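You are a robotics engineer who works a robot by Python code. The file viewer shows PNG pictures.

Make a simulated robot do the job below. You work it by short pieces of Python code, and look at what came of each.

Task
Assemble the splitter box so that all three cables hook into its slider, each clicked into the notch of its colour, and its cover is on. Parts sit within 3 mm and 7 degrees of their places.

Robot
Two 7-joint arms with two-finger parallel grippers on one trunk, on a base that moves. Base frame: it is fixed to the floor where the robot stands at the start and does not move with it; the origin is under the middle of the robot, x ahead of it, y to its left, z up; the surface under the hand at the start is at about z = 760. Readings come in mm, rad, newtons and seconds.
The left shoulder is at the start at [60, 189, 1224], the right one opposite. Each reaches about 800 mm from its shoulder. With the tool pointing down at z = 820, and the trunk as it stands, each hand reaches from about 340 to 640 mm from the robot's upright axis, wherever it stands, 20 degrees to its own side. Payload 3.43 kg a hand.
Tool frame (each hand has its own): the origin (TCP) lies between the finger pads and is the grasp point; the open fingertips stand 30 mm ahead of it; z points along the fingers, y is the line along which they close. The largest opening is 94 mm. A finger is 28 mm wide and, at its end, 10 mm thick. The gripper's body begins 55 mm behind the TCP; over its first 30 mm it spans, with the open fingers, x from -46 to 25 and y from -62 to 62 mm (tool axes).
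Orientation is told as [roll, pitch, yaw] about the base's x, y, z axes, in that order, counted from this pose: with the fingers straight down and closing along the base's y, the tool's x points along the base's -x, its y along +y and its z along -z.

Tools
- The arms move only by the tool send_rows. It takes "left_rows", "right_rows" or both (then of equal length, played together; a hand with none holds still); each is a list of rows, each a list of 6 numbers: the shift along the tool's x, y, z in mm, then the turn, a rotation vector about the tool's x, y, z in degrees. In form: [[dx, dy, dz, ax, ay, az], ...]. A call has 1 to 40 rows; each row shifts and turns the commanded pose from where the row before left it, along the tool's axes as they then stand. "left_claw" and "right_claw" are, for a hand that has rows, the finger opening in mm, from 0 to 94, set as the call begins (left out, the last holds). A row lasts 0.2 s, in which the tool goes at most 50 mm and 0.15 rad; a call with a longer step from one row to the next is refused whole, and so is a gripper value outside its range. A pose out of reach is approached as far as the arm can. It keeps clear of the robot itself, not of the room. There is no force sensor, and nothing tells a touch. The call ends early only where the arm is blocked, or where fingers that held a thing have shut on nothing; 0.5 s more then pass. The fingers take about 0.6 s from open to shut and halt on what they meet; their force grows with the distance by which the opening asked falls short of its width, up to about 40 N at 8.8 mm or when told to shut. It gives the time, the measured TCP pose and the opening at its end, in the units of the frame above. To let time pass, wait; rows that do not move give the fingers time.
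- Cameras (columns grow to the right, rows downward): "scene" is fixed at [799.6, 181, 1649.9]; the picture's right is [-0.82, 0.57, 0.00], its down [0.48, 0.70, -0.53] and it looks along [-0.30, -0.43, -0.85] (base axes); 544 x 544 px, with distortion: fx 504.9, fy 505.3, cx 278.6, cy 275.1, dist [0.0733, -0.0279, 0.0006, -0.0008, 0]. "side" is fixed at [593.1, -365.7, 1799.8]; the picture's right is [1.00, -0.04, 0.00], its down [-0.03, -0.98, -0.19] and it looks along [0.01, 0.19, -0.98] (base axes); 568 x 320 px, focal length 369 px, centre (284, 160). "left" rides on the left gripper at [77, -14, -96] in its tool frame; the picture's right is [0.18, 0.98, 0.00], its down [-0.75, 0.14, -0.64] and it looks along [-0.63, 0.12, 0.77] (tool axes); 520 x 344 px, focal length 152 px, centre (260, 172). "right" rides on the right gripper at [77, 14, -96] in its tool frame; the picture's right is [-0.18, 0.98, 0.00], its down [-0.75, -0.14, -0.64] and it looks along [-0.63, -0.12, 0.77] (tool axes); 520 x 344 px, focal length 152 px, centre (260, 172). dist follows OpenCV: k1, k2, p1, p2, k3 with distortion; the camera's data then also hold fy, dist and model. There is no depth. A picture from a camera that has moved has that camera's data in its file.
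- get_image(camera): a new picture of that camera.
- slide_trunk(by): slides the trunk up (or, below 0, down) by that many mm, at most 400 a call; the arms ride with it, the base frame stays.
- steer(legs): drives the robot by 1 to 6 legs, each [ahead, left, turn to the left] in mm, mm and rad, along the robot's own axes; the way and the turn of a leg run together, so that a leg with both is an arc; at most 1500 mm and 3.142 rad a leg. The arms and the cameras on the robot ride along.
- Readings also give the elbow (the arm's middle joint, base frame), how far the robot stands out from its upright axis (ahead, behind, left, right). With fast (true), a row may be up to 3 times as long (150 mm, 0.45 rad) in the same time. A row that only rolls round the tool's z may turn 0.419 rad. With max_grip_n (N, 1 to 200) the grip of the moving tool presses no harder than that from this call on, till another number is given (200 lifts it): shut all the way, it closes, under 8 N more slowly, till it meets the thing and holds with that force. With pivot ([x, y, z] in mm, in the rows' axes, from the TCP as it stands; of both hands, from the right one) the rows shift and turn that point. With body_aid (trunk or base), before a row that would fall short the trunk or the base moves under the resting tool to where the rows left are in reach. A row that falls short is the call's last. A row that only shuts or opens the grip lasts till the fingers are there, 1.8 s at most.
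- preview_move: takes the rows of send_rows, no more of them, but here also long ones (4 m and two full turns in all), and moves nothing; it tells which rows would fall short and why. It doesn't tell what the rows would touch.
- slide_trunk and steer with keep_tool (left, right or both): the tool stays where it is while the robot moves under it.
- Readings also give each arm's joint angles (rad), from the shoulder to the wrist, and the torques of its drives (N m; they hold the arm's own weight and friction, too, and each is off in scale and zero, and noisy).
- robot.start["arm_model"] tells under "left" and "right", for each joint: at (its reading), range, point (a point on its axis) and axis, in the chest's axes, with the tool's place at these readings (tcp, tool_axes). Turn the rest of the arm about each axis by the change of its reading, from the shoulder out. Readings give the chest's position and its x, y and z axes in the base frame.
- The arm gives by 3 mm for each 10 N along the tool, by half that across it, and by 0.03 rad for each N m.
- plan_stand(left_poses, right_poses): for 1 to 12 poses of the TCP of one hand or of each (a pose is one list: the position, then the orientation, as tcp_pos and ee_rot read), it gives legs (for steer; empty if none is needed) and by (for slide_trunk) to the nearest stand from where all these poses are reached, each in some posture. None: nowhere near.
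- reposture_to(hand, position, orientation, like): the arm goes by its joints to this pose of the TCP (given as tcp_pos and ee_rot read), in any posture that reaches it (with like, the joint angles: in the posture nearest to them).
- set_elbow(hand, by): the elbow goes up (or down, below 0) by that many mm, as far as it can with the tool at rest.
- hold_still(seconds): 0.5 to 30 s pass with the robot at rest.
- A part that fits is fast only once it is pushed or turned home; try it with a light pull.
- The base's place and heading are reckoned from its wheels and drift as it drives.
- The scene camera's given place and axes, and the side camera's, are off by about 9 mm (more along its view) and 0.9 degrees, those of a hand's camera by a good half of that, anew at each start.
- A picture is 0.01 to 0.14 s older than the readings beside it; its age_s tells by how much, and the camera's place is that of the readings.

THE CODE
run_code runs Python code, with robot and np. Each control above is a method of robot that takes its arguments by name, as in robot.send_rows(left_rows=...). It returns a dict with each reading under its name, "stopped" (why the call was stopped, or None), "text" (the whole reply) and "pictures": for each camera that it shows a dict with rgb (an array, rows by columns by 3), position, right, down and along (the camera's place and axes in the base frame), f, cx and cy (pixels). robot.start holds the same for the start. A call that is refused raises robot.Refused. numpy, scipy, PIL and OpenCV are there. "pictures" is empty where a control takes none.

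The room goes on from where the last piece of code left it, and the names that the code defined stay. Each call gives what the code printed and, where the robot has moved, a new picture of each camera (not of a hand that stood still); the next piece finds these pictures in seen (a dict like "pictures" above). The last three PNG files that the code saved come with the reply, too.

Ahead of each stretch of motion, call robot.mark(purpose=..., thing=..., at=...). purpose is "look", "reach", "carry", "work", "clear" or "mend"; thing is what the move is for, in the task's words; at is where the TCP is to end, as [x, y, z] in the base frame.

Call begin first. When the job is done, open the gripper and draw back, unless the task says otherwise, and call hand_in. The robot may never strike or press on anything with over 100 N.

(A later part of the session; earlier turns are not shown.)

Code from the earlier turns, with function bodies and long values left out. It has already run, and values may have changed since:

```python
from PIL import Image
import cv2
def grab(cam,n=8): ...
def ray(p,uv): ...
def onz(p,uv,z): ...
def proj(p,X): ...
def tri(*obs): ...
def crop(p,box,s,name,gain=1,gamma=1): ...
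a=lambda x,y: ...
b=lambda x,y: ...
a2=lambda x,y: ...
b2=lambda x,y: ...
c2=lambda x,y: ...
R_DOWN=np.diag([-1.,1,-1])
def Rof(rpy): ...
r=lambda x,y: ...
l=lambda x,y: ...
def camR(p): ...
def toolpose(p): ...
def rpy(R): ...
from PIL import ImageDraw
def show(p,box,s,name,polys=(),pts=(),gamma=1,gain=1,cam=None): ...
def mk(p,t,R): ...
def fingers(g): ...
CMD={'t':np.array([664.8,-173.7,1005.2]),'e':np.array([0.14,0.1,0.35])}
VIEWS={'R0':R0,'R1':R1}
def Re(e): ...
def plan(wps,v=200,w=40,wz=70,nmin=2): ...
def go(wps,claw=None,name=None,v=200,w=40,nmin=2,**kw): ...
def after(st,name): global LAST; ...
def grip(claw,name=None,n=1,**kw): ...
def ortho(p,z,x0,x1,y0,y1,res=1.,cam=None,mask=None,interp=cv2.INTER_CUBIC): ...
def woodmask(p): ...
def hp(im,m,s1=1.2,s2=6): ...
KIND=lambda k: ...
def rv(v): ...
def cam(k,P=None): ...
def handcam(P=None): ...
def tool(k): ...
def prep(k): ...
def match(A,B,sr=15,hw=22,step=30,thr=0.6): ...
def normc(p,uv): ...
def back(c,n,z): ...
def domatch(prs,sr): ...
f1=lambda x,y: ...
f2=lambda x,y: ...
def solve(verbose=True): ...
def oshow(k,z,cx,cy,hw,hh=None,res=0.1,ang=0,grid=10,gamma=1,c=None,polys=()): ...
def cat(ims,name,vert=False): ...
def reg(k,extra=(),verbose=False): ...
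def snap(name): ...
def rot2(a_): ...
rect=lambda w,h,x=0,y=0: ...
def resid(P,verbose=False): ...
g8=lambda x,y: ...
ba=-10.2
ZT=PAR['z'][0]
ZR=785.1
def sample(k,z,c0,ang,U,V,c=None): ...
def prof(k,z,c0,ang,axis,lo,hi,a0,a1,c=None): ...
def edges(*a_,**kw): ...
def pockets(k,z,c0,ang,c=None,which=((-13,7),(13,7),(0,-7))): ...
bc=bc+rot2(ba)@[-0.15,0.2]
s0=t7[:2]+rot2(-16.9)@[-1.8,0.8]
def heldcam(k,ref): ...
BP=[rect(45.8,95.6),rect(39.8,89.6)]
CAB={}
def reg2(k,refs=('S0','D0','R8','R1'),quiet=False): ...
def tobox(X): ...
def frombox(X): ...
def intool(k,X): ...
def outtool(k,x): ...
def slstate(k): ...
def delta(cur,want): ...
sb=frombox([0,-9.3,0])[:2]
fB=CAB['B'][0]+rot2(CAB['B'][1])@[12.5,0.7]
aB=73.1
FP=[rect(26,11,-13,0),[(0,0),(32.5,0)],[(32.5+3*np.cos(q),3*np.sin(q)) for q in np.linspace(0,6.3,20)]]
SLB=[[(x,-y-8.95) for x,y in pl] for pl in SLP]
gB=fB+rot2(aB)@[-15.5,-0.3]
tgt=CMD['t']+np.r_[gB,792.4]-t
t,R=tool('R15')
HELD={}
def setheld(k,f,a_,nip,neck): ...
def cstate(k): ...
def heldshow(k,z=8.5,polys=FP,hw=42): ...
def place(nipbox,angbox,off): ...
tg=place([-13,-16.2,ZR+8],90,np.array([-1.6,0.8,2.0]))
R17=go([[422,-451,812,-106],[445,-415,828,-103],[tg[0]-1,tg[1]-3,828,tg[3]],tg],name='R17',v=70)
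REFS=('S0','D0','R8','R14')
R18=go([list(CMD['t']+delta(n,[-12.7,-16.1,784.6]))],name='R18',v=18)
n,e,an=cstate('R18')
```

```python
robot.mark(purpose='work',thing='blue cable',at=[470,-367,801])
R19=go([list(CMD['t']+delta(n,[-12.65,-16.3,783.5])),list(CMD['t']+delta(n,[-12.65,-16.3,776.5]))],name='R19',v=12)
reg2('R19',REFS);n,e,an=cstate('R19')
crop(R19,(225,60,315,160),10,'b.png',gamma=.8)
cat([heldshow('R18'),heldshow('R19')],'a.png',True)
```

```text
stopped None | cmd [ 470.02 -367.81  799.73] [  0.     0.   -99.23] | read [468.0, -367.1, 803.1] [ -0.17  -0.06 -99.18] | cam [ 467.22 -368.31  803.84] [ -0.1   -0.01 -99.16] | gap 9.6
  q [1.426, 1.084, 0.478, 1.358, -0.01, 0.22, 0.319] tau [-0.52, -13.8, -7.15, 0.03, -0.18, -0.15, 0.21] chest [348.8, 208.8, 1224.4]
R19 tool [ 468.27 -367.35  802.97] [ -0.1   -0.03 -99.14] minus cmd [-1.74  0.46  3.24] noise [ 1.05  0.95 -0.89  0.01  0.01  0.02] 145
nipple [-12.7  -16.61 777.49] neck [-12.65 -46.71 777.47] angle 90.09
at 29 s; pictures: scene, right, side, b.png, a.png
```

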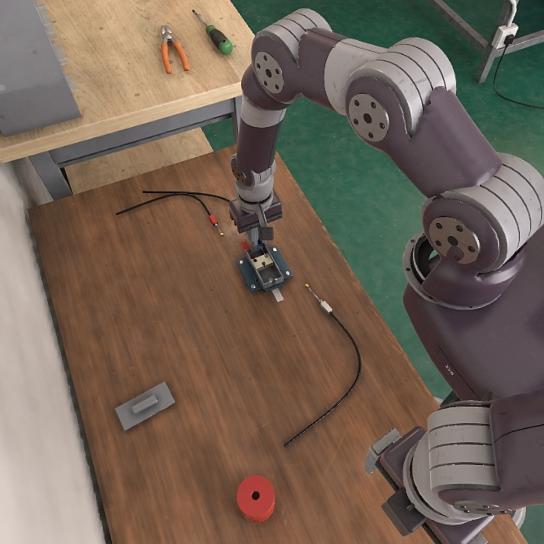

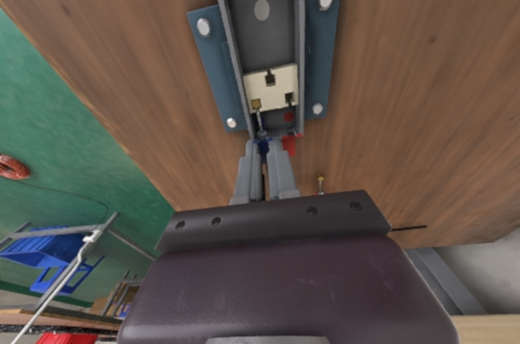

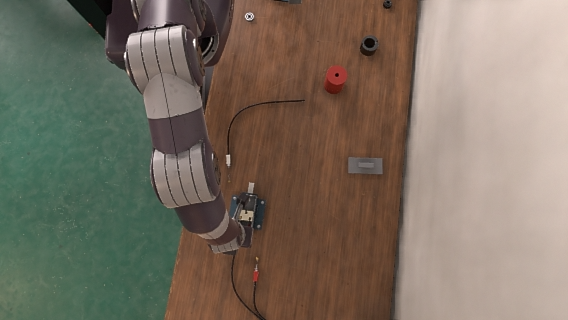

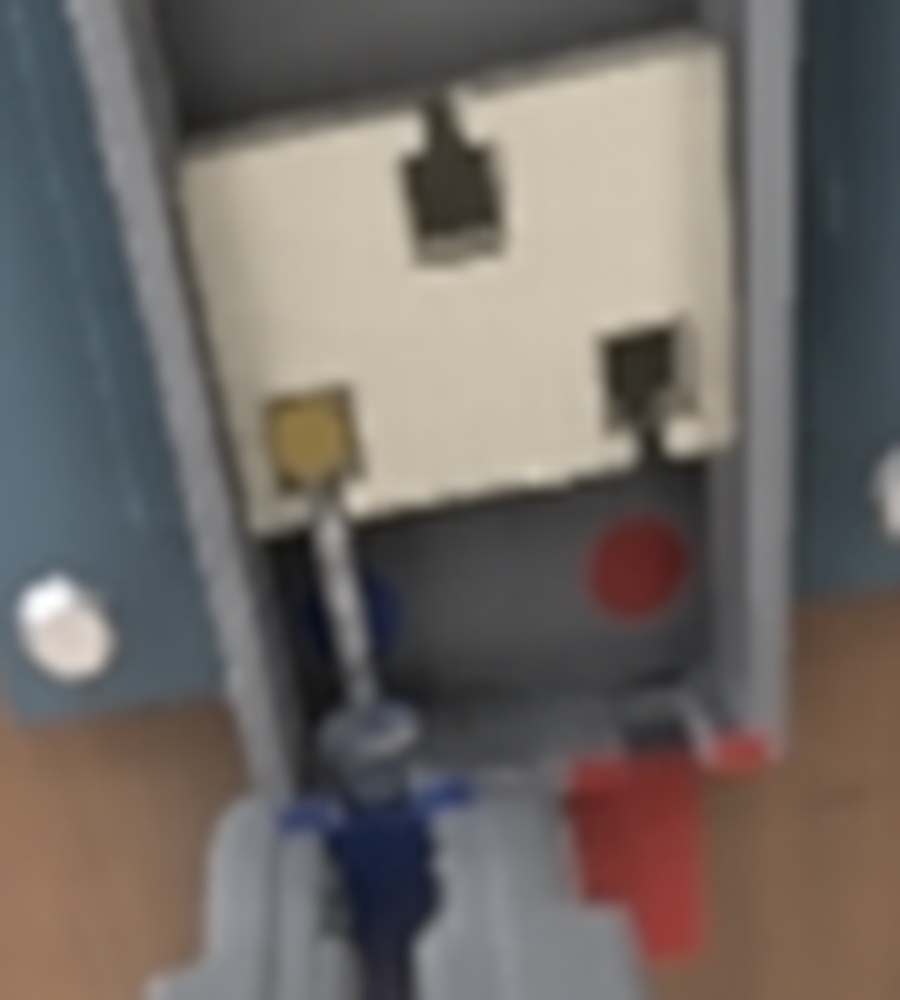

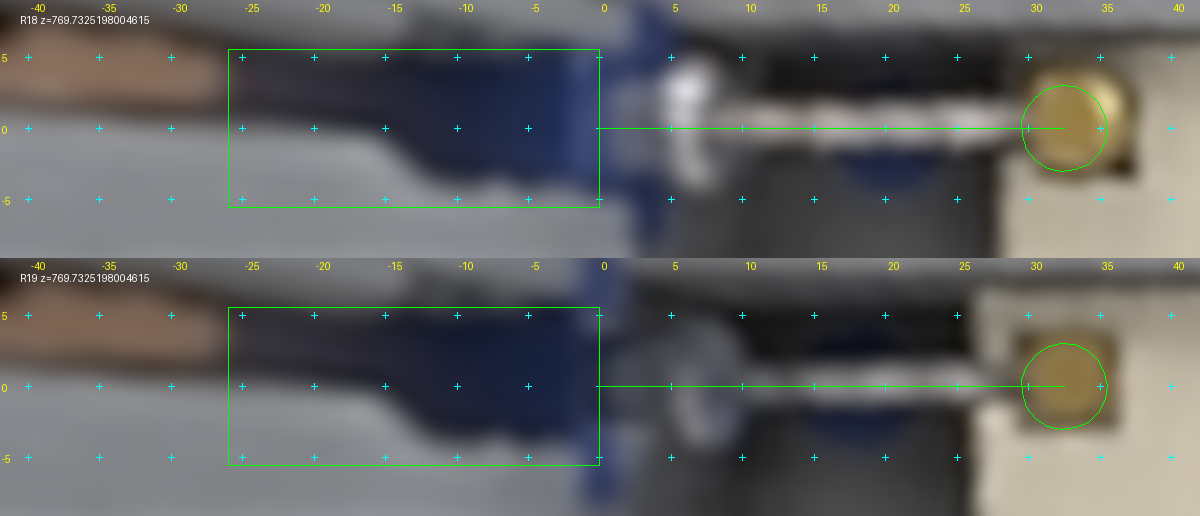

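```python
R20=go([list(CMD['t']+[0,0,-4])],name='R20',v=10)
reg2('R20',REFS);n,e,an=cstate('R20')
crop(R20,(225,60,315,160),10,'b.png',gamma=.8)
cat([heldshow('R19'),heldshow('R20')],'a.png',True)
```

```text
stopped None | cmd [ 470.02 -367.81  795.73] [  0.     0.   -99.23] | read [468.0, -367.2, 803.0] [ -0.11   0.11 -99.18] | cam [ 467.16 -367.54  803.57] [ -0.23   0.21 -99.07] | gap 9.6
  q [1.426, 1.091, 0.473, 1.349, -0.005, 0.23, 0.312] tau [-0.16, -10.27, -5.72, -0.27, -0.25, -0.66, 0.26] chest [348.5, 210.2, 1225.0]
R20 tool [ 468.27 -367.35  802.71] [ -0.14   0.1  -99.1 ] minus cmd [-1.74  0.46  6.98] noise [ 1.03  0.36 -1.01 -0.1  -0.07 -0.03] 145
nipple [-12.74 -16.56 777.33] neck [-12.68 -46.66 777.24] angle 90.12
at 30 s; pictures: scene, side, b.png, a.png
```

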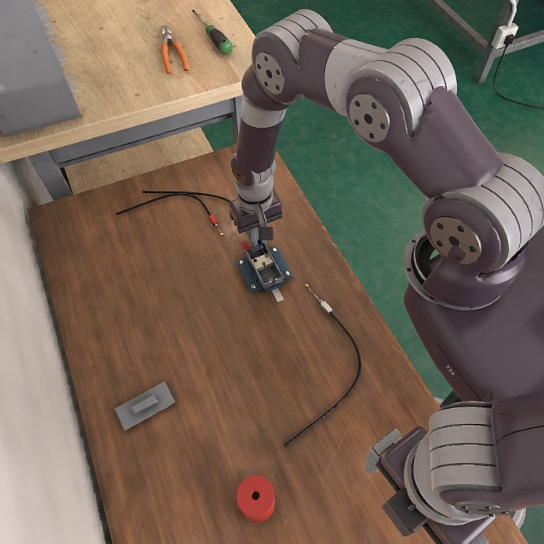

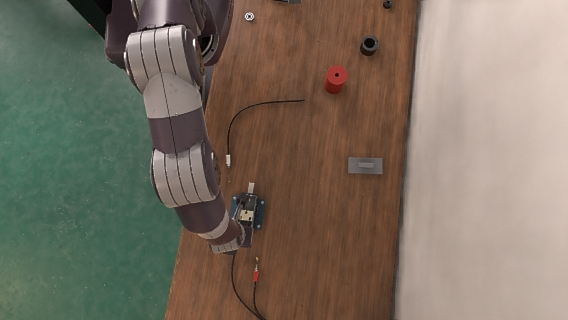

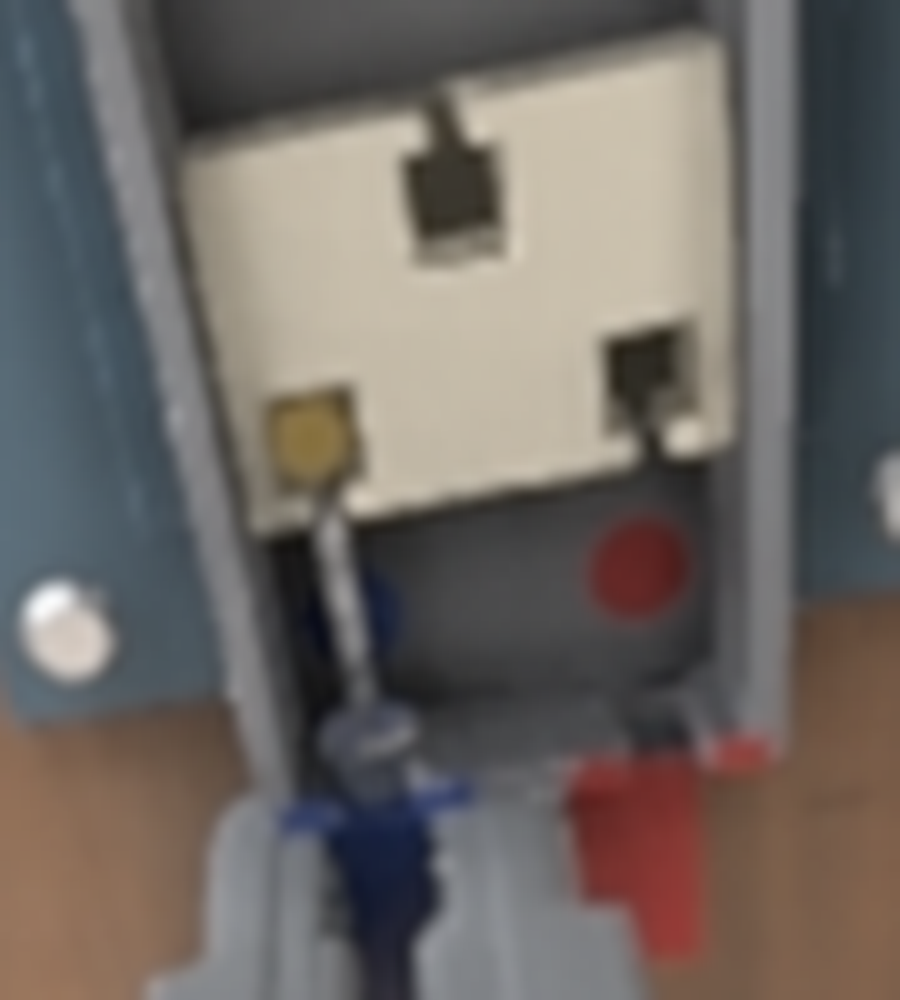

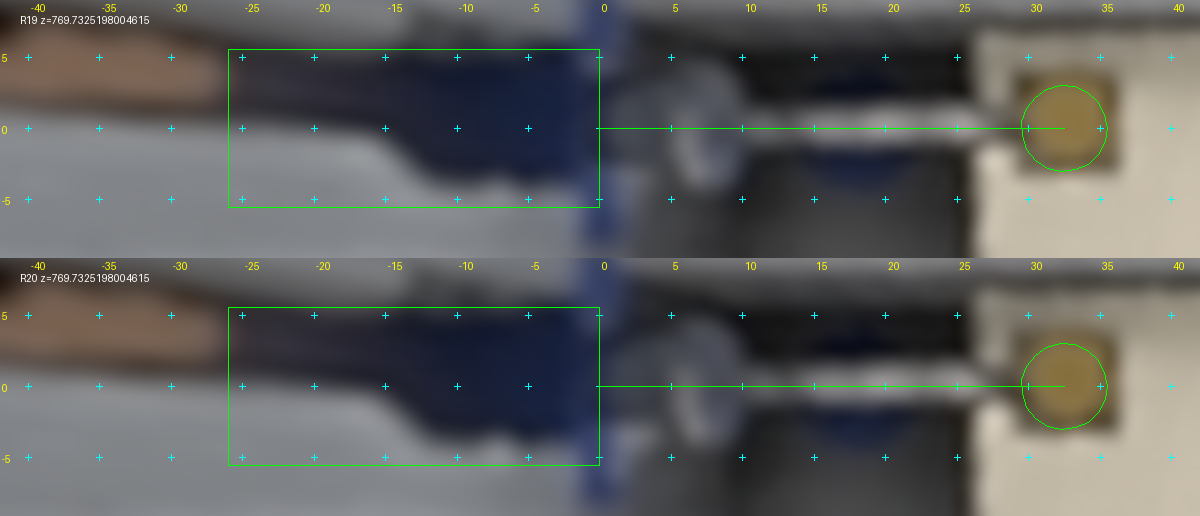

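```python
def vshow(k,O,ang,hw,z0,z1,res=.05,gamma=.7,gain=1):
    c=cam(k);u=np.arange(-hw,hw,res);v=np.arange(z1,z0,-res);U,V=np.meshgrid(u,v);d_=rot2(ang)@[1,0]
    Pn=np.stack([O[0]+d_[0]*U,O[1]+d_[1]*U,V],-1).reshape(-1,3)
    uv=(proj(c,Pn)-.5).astype(np.float32).reshape(*U.shape,2)
    im=cv2.remap(VIEWS[k]['rgb'].astype(np.float32),uv[...,0],uv[...,1],cv2.INTER_LANCZOS4)*gain
    im=Image.fromarray((255*(np.clip(im,0,255)/255)**gamma).astype(np.uint8));dr=ImageDraw.Draw(im)
    for z in range(int(np.ceil(z0/2)*2),int(z1)+1,2):
        y=(z1-z)/res;dr.text((2,y-5),str(z),fill=(255,255,0))
        for x in np.arange(-20,21,5): dr.line(((x+hw)/res-2,y,(x+hw)/res+2,y),fill=(0,255,255))
    dr.text((40,4),k);return im
cat([vshow('R20',frombox([0,-44.8,0]),ba,26,766,790,gain=1.8,gamma=1),vshow('R17',frombox([0,-44.8,0]),ba,26,766,790,gain=1.8,gamma=1),vshow('S0',frombox([0,47.8,0]),ba,26,760,790,gain=1.4,gamma=1)],'a.png',True)
s5=s0+rot2(-16.9)@[-.5,-12.9]
cat([vshow('R5',s5,-16.9,26,758,776),vshow('R12',frombox([0,44.8,0]),ba,26,766,790,gain=1.8,gamma=1),vshow('R12',frombox([22.9,-40,0]),ba+90,26,758,790,gain=1.8,gamma=1)],'b.png',True)
```

```text
at 30 s; pictures: a.png, b.png
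```

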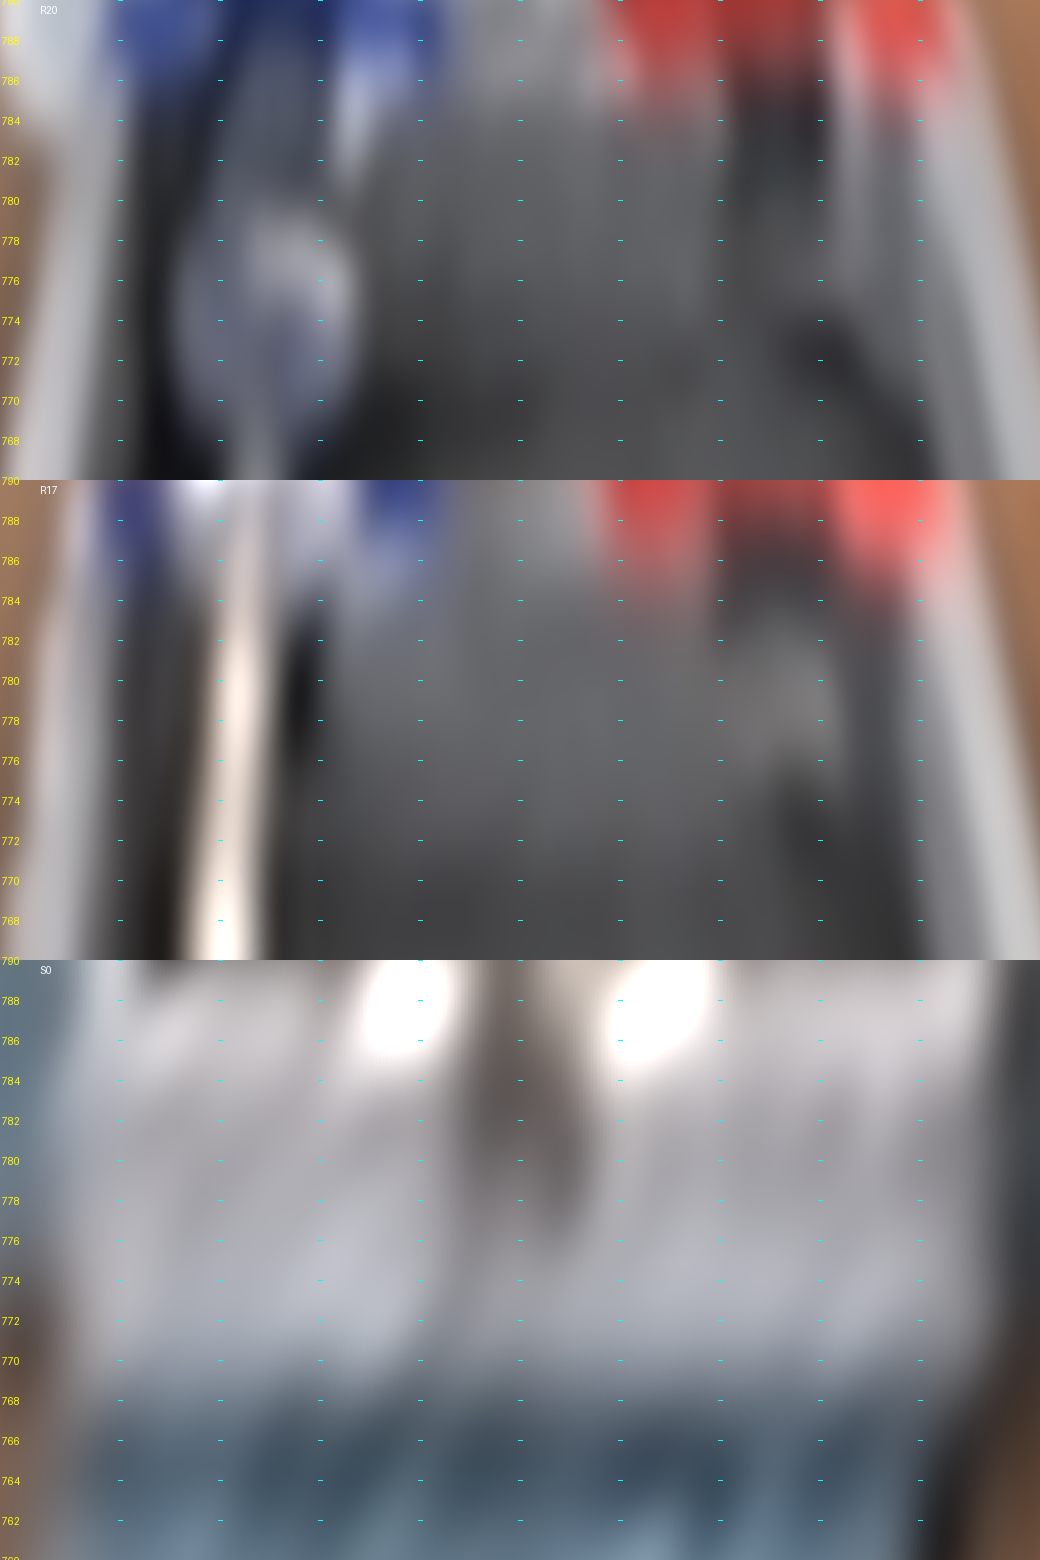

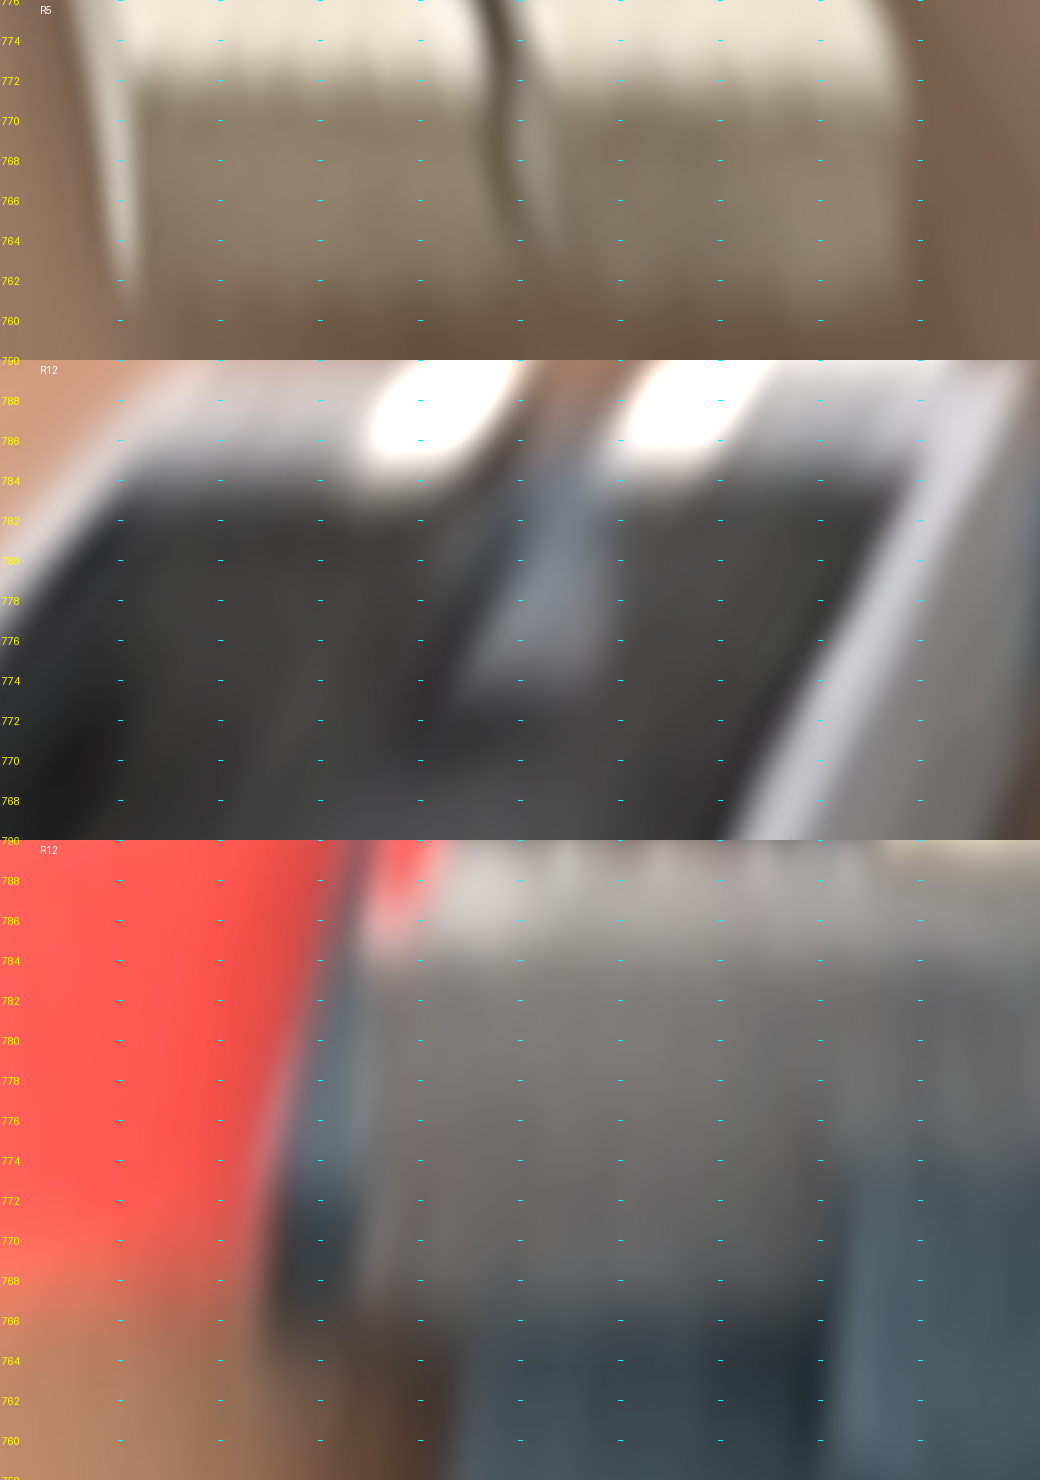

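```python
R21=go([[CMD['t'][0],CMD['t'][1],803.6]],name='R21',v=14)
reg2('R21',REFS);n,e,an=cstate('R21')
cat([crop(p,(225,60,315,160),8,'b.png',gamma=.8) for p in (R20,R21)],'b.png')
cat([heldshow('R20'),heldshow('R21')],'a.png',True)
```

```text
stopped None | cmd [ 470.02 -367.81  803.6 ] [  0.     0.   -99.23] | read [469.7, -366.5, 805.0] [ -0.23  -0.23 -99.18] | cam [ 467.79 -367.15  804.69] [ -0.27  -0.16 -99.08] | gap 9.6
  q [1.424, 1.073, 0.482, 1.367, -0.028, 0.215, 0.339] tau [-0.75, -15.0, -8.3, -0.6, 0.1, 0.05, 0.22] chest [349.2, 208.3, 1223.7]
R21 tool [ 468.47 -367.09  804.66] [ -0.28  -0.22 -98.99] minus cmd [-1.55  0.72  1.06] noise [ 0.59  0.14 -0.1  -0.02  0.02  0.09] 149
nipple [-12.74 -16.41 779.02] neck [-12.62 -46.51 779.1 ] angle 90.23
at 31 s; pictures: scene, side, b.png, a.png
```

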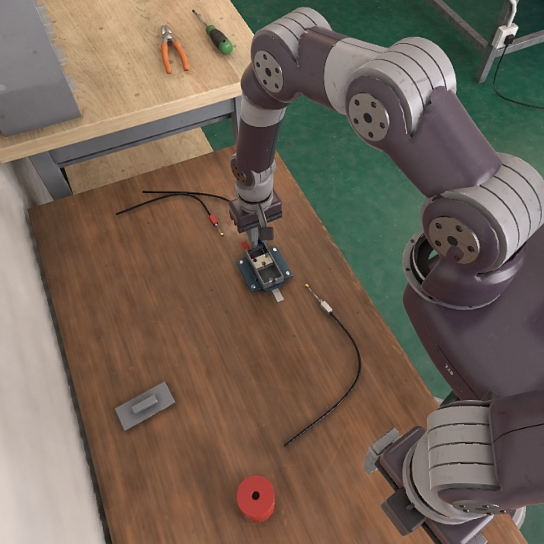

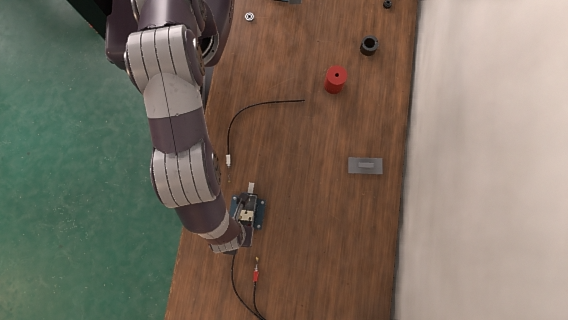

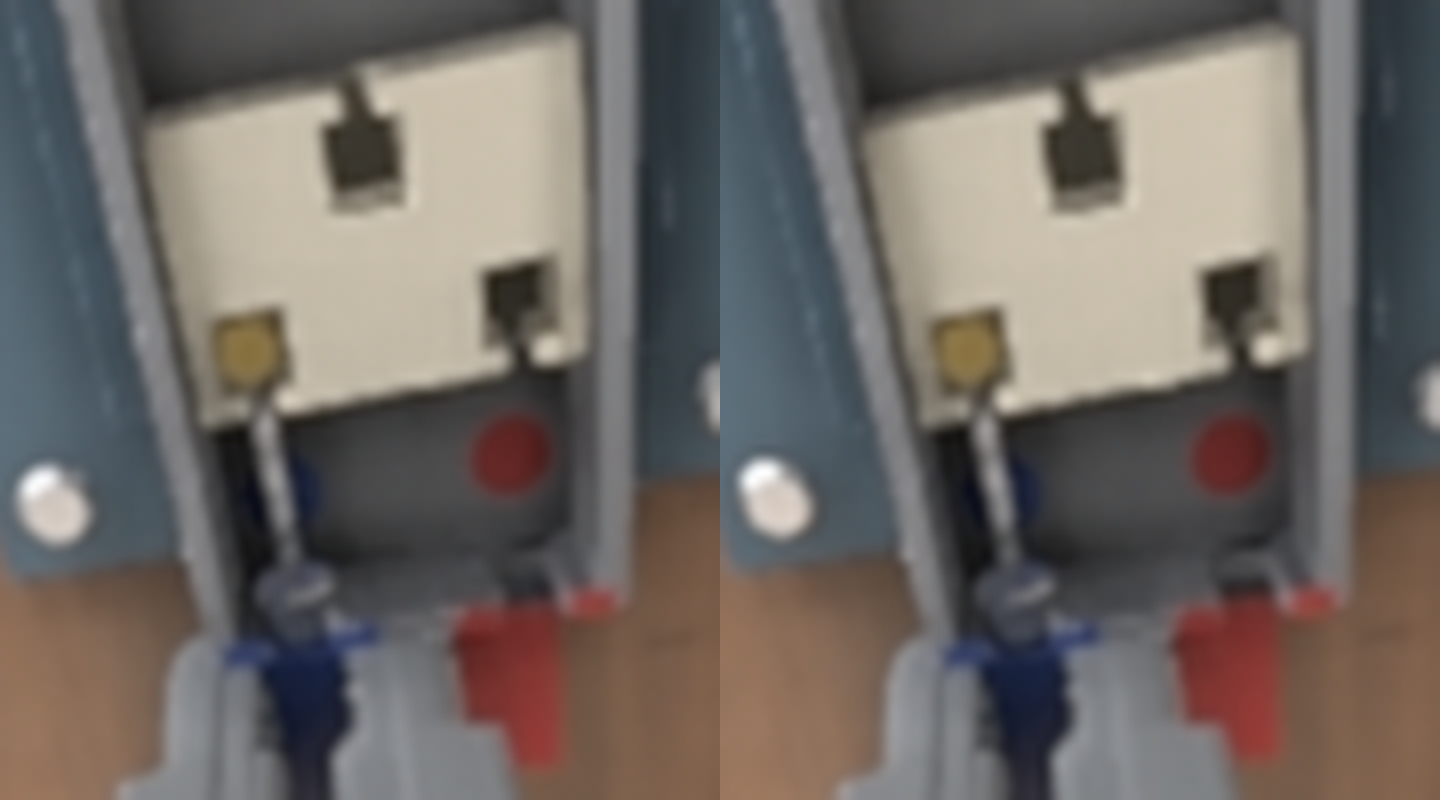

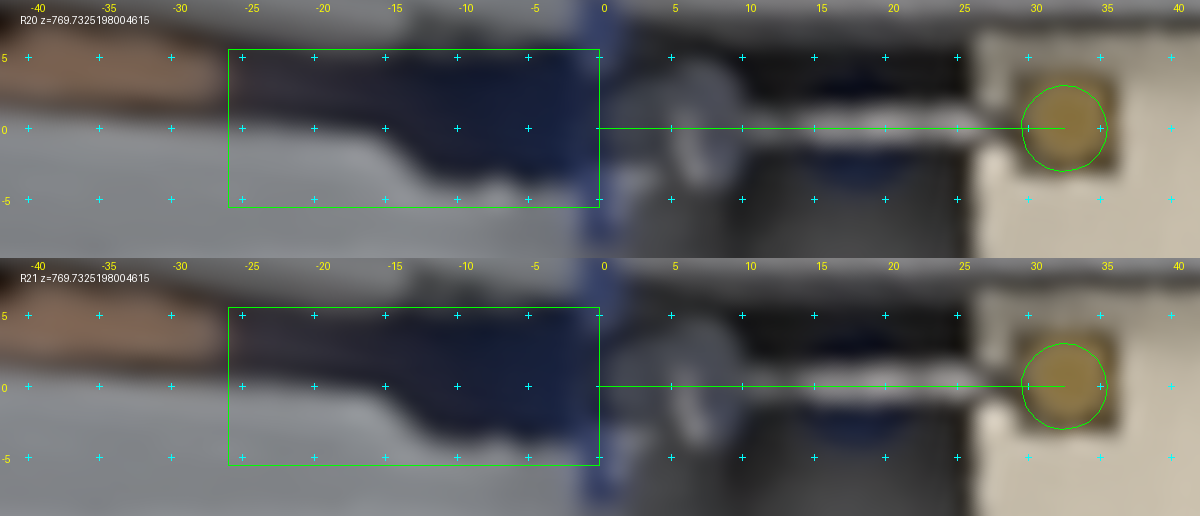

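```python
go([[CMD['t'][0],CMD['t'][1],800.2]],v=15,nmin=1)
robot.mark(purpose='clear',thing='blue cable',at=[469,-370,825])
grip(20)
fR=CAB['R'][0]+rot2(CAB['R'][1])@[12.5,-0.3];aR=CAB['R'][1]-0.2
gR=fR+rot2(aR)@[-15.5,0];off=np.array([-1.5,0.5,2.2])
pre=np.r_[gR,806]-off
robot.mark(purpose='reach',thing='red cable',at=[gR[0],gR[1],792])
R22=go([[469.6,-370,820,-99.2],[480,-400,830,-98],[pre[0]-1,pre[1]+3,820,aR-180],list(pre)+[aR-180]],name='R22',v=100)
reg2('R22',REFS)
VIEWS['S22']=grab('scene')
cat([oshow('R22',ZT+h,*fR,42,13,ang=aR,res=.07,gamma=.8,grid=5,polys=FP) for h in (10,8.5)],'a.png',True)
cat([oshow(k,z,*bc,30,75,res=.14,ang=ba,gamma=.7,polys=SLB) for k,z in(('S14',781),('S22',781))],'c.png')
```

```text
stopped None | cmd [ 470.02 -367.81  800.2 ] [  0.     0.   -99.23] | read [469.0, -367.8, 802.9] [ -0.23   0.   -99.12] | cam [ 467.99 -368.81  803.54] [ -0.08   0.06 -99.14] | gap 9.6
  q [1.426, 1.086, 0.478, 1.354, -0.014, 0.222, 0.323] tau [-0.87, -13.78, -8.12, -0.88, 0.05, -0.36, 0.25] chest [348.9, 208.8, 1223.8]
stopped None | cmd [ 470.02 -367.81  800.2 ] [  0.     0.   -99.23] | read [470.2, -368.1, 801.7] [ -0.23   0.   -99.12] | cam [ 468.09 -367.66  802.78] [ -0.19   0.12 -99.17] | gap 19.4
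  q [1.424, 1.089, 0.476, 1.353, -0.012, 0.223, 0.323] tau [0.14, -14.36, -7.22, -0.1, -0.1, -0.11, 0.13] chest [349.7, 208.2, 1223.8]
stopped None | cmd [ 515.16 -479.73  803.8 ] [  0.     0.   -95.96] | read [513.6, -480.7, 805.7] [ -0.11   0.11 -96.03] | cam [ 512.92 -480.36  806.55] [ -0.17   0.14 -95.85] | gap 19.4
  q [1.372, 1.45, 0.169, 0.84, -0.003, 0.682, 0.312] tau [0.22, -16.87, -9.05, -1.68, -0.09, -0.07, 0.08] chest [349.6, 208.0, 1223.8]
R22 tool [ 514.25 -479.91  806.12] [ -0.2    0.19 -95.94] minus cmd [-0.91 -0.18  2.32] noise [ 1.5   0.27 -0.42  0.08  0.03 -0.09] 182
at 34 s; pictures: scene, right, side, a.png, c.png
```

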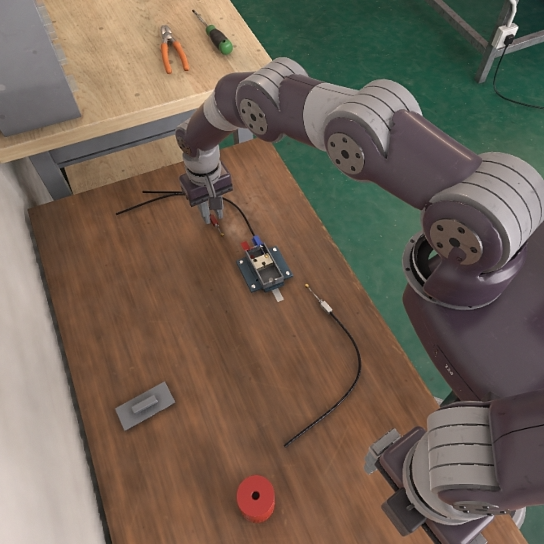

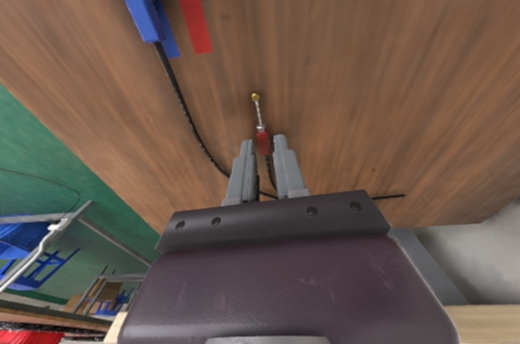

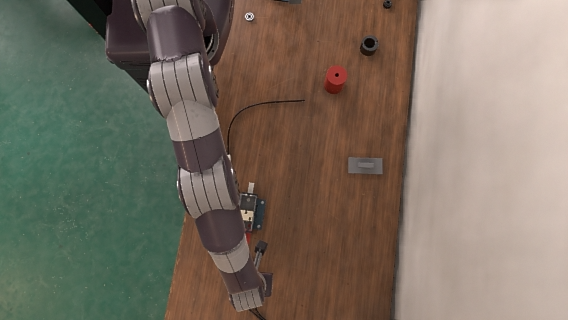

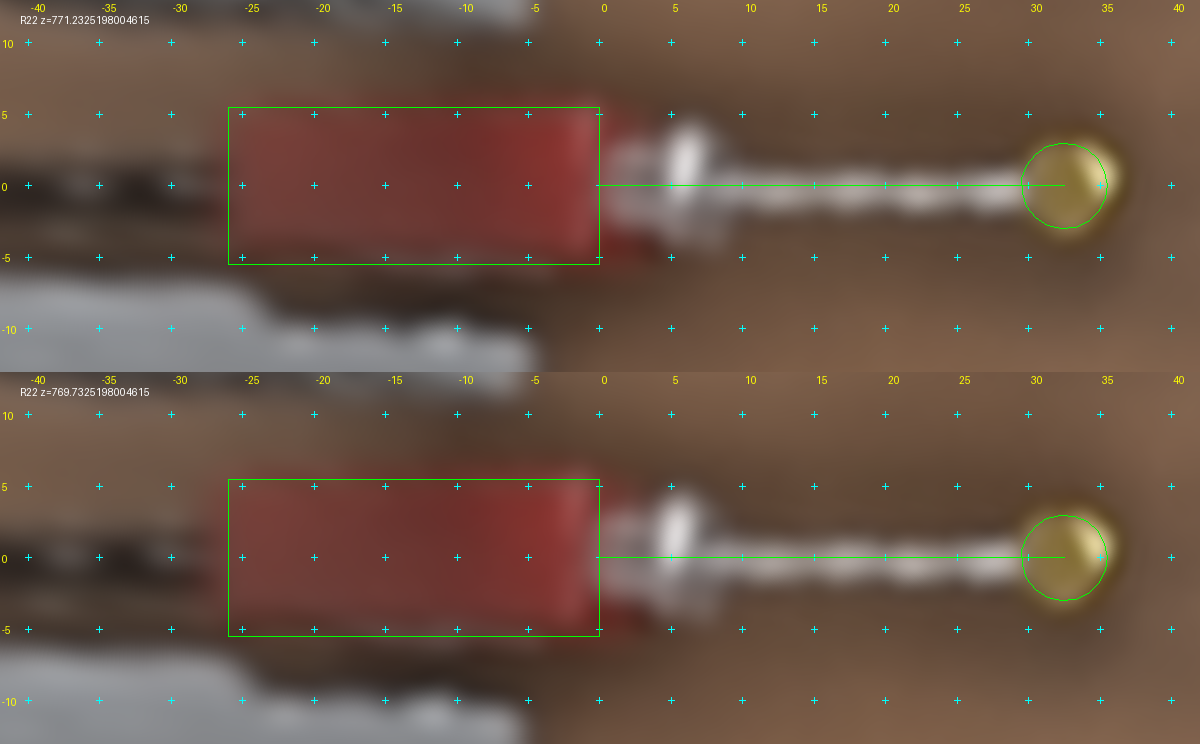

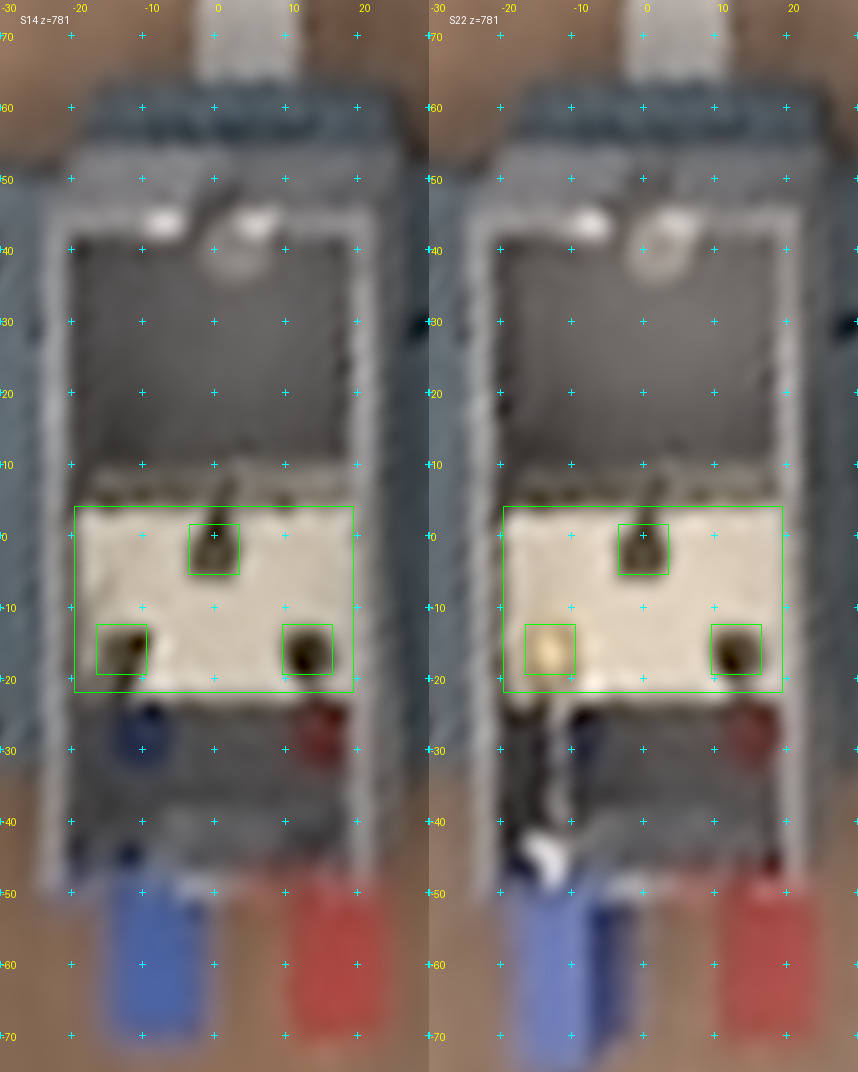

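```python
print(intool('R22',onz(cam('R22'),(222,170),ZT+4)))
gR=fR+rot2(aR)@[-15.7,0.0]
t,R=tool('R22');tgt=CMD['t']+np.r_[gR,792.6]-t
go([list(tgt)],v=35)
R23=grip(0,'R23')
reg2('R23',REFS)
cat([oshow('R23',ZT+8.5,*fR,42,13,ang=aR,res=.07,gamma=.8,grid=5,polys=FP),oshow('R16',ZT+8.5,*fB,42,13,ang=aB,res=.07,gamma=.8,grid=5,polys=FP)],'a.png',True)
```

```text
[-26.08 -57.91  41.  ]
stopped None | cmd [ 514.55 -479.24  790.28] [  0.     0.   -95.96] | read [514.1, -478.8, 791.3] [ -0.11   0.11 -96.03] | cam [ 513.7  -479.93  792.43] [ -0.2    0.24 -96.  ] | gap 19.4
  q [1.372, 1.501, 0.159, 0.799, -0.003, 0.682, 0.312] tau [0.23, -16.57, -9.51, -2.25, -0.11, -0.01, 0.13] chest [349.7, 208.1, 1223.8]
stopped None | cmd [ 514.55 -479.24  790.28] [  0.     0.   -95.96] | read [514.3, -478.4, 791.7] [  0.06   0.   -96.03] | cam [ 512.93 -479.2   792.57] [  0.07   0.01 -95.9 ] | gap 9.6
  q [1.374, 1.494, 0.164, 0.806, 0.002, 0.675, 0.305] tau [-0.21, -16.54, -9.21, -2.22, -0.16, 0.0, 0.17] chest [349.6, 208.1, 1223.8]
R23 tool [ 513.54 -478.64  792.65] [  0.1    0.02 -95.91] minus cmd [-1.01  0.61  2.37] noise [ 0.57  0.5   0.05  0.04 -0.03 -0.01] 154
at 35 s; pictures: scene, right, side, a.png
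```

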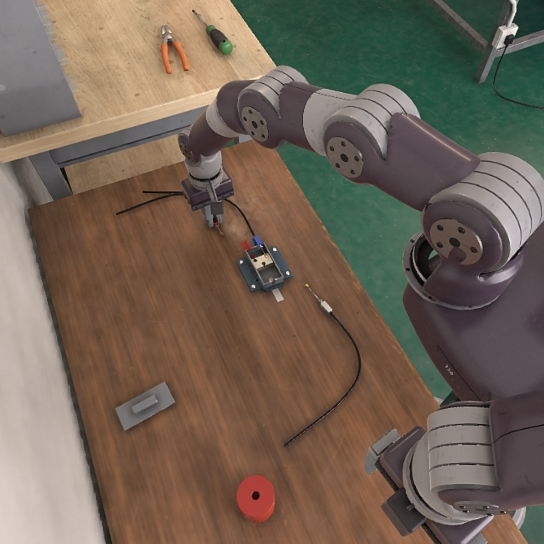

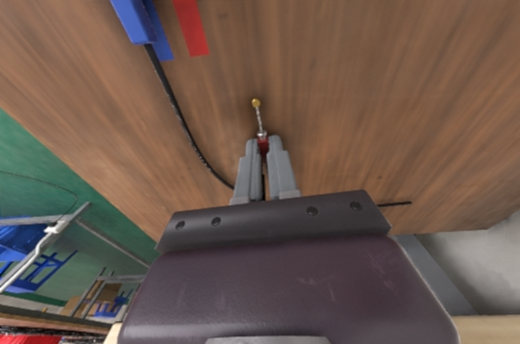

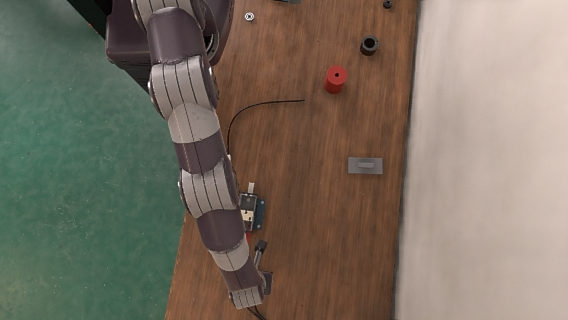

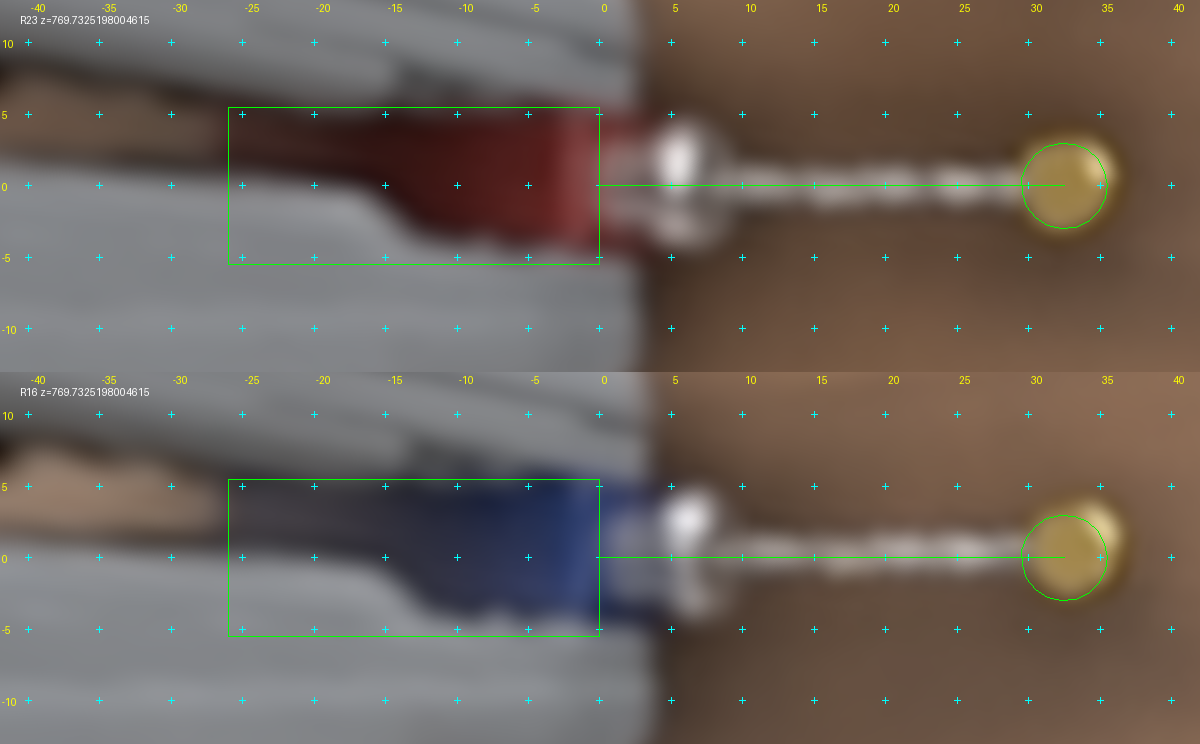

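```python
setheld('R23',fR,aR,[32.35,0.1],[2.2,0.2])
tg=place([13.3,-16.2,ZR+7.5],90,np.array([-1.3,0.7,2.2]));print(tg)
robot.mark(purpose='carry',thing='red cable',at=[tg[0],tg[1],803])
R24=go([[514.5,-477,812,-96],[506,-430,827,-98],[tg[0],tg[1]-4,827,tg[3]],tg],name='R24',v=75)
reg2('R24',REFS);cstate('R24')
cat([heldshow('R23'),heldshow('R24')],'a.png',True)
print(pockets('R24',781,sb,ba+180),[edges('R24',ZR,bc,ba,0,19,25,y,y+10) for y in(-40,10,25)],[edges('R24',ZR,bc,ba,0,-25,-18,y,y+10) for y in(-35,25)])
cat([oshow(k,z,*frombox([0,-25,0])[:2],26,32,res=.07,ang=ba,gamma=.7) for k,z in(('R24',781),('R24',795.5))],'c.png')
```

```text
{'k': 'R23', 'f': array([ 515.27, -463.81]), 'a': np.float64(84.04038654976938), 'nip': array([47.27,  0.08, 25.94]), 'neck': array([17.12, -0.05, 25.93])}
[np.float64(494.5877560694173), np.float64(-372.3817684291747), np.float64(816.338365195008), np.float64(-99.95690929986098)]
stopped None | cmd [ 494.59 -372.38  816.34] [  0.     0.   -99.96] | read [492.7, -372.8, 817.3] [  0.17   0.06 -99.69] | cam [ 492.07 -372.66  819.01] [  0.09   0.2  -99.72] | gap 9.7
  q [1.37, 1.045, 0.48, 1.349, 0.016, 0.265, 0.361] tau [-0.28, -13.69, -7.88, -0.59, -0.21, 0.05, 0.17] chest [349.5, 208.3, 1223.8]
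R24 tool [ 493.31 -372.    817.91] [  0.17   0.22 -99.7 ] minus cmd [-1.28  0.38  1.58] noise [ 1.08  0.58 -1.05  0.04 -0.08  0.02] 203
nipple [ 13.24 -16.41 792.16] neck [ 13.37 -46.56 792.05] angle 90.26
[[-2.85 -2.    2.1   3.4 ]
 [-0.1   0.4   7.8   7.6 ]
 [ 0.05  0.1   7.1   7.  ]] [(np.float64(19.9), np.float64(23.6)), (np.float64(19.8), np.float64(23.2)), (np.float64(19.6), np.float64(23.0))] [(np.float64(-22.8), np.float64(-19.5)), (np.float64(-23.2), np.float64(-20.2))]
at 38 s; pictures: scene, right, side, a.png, c.png
```

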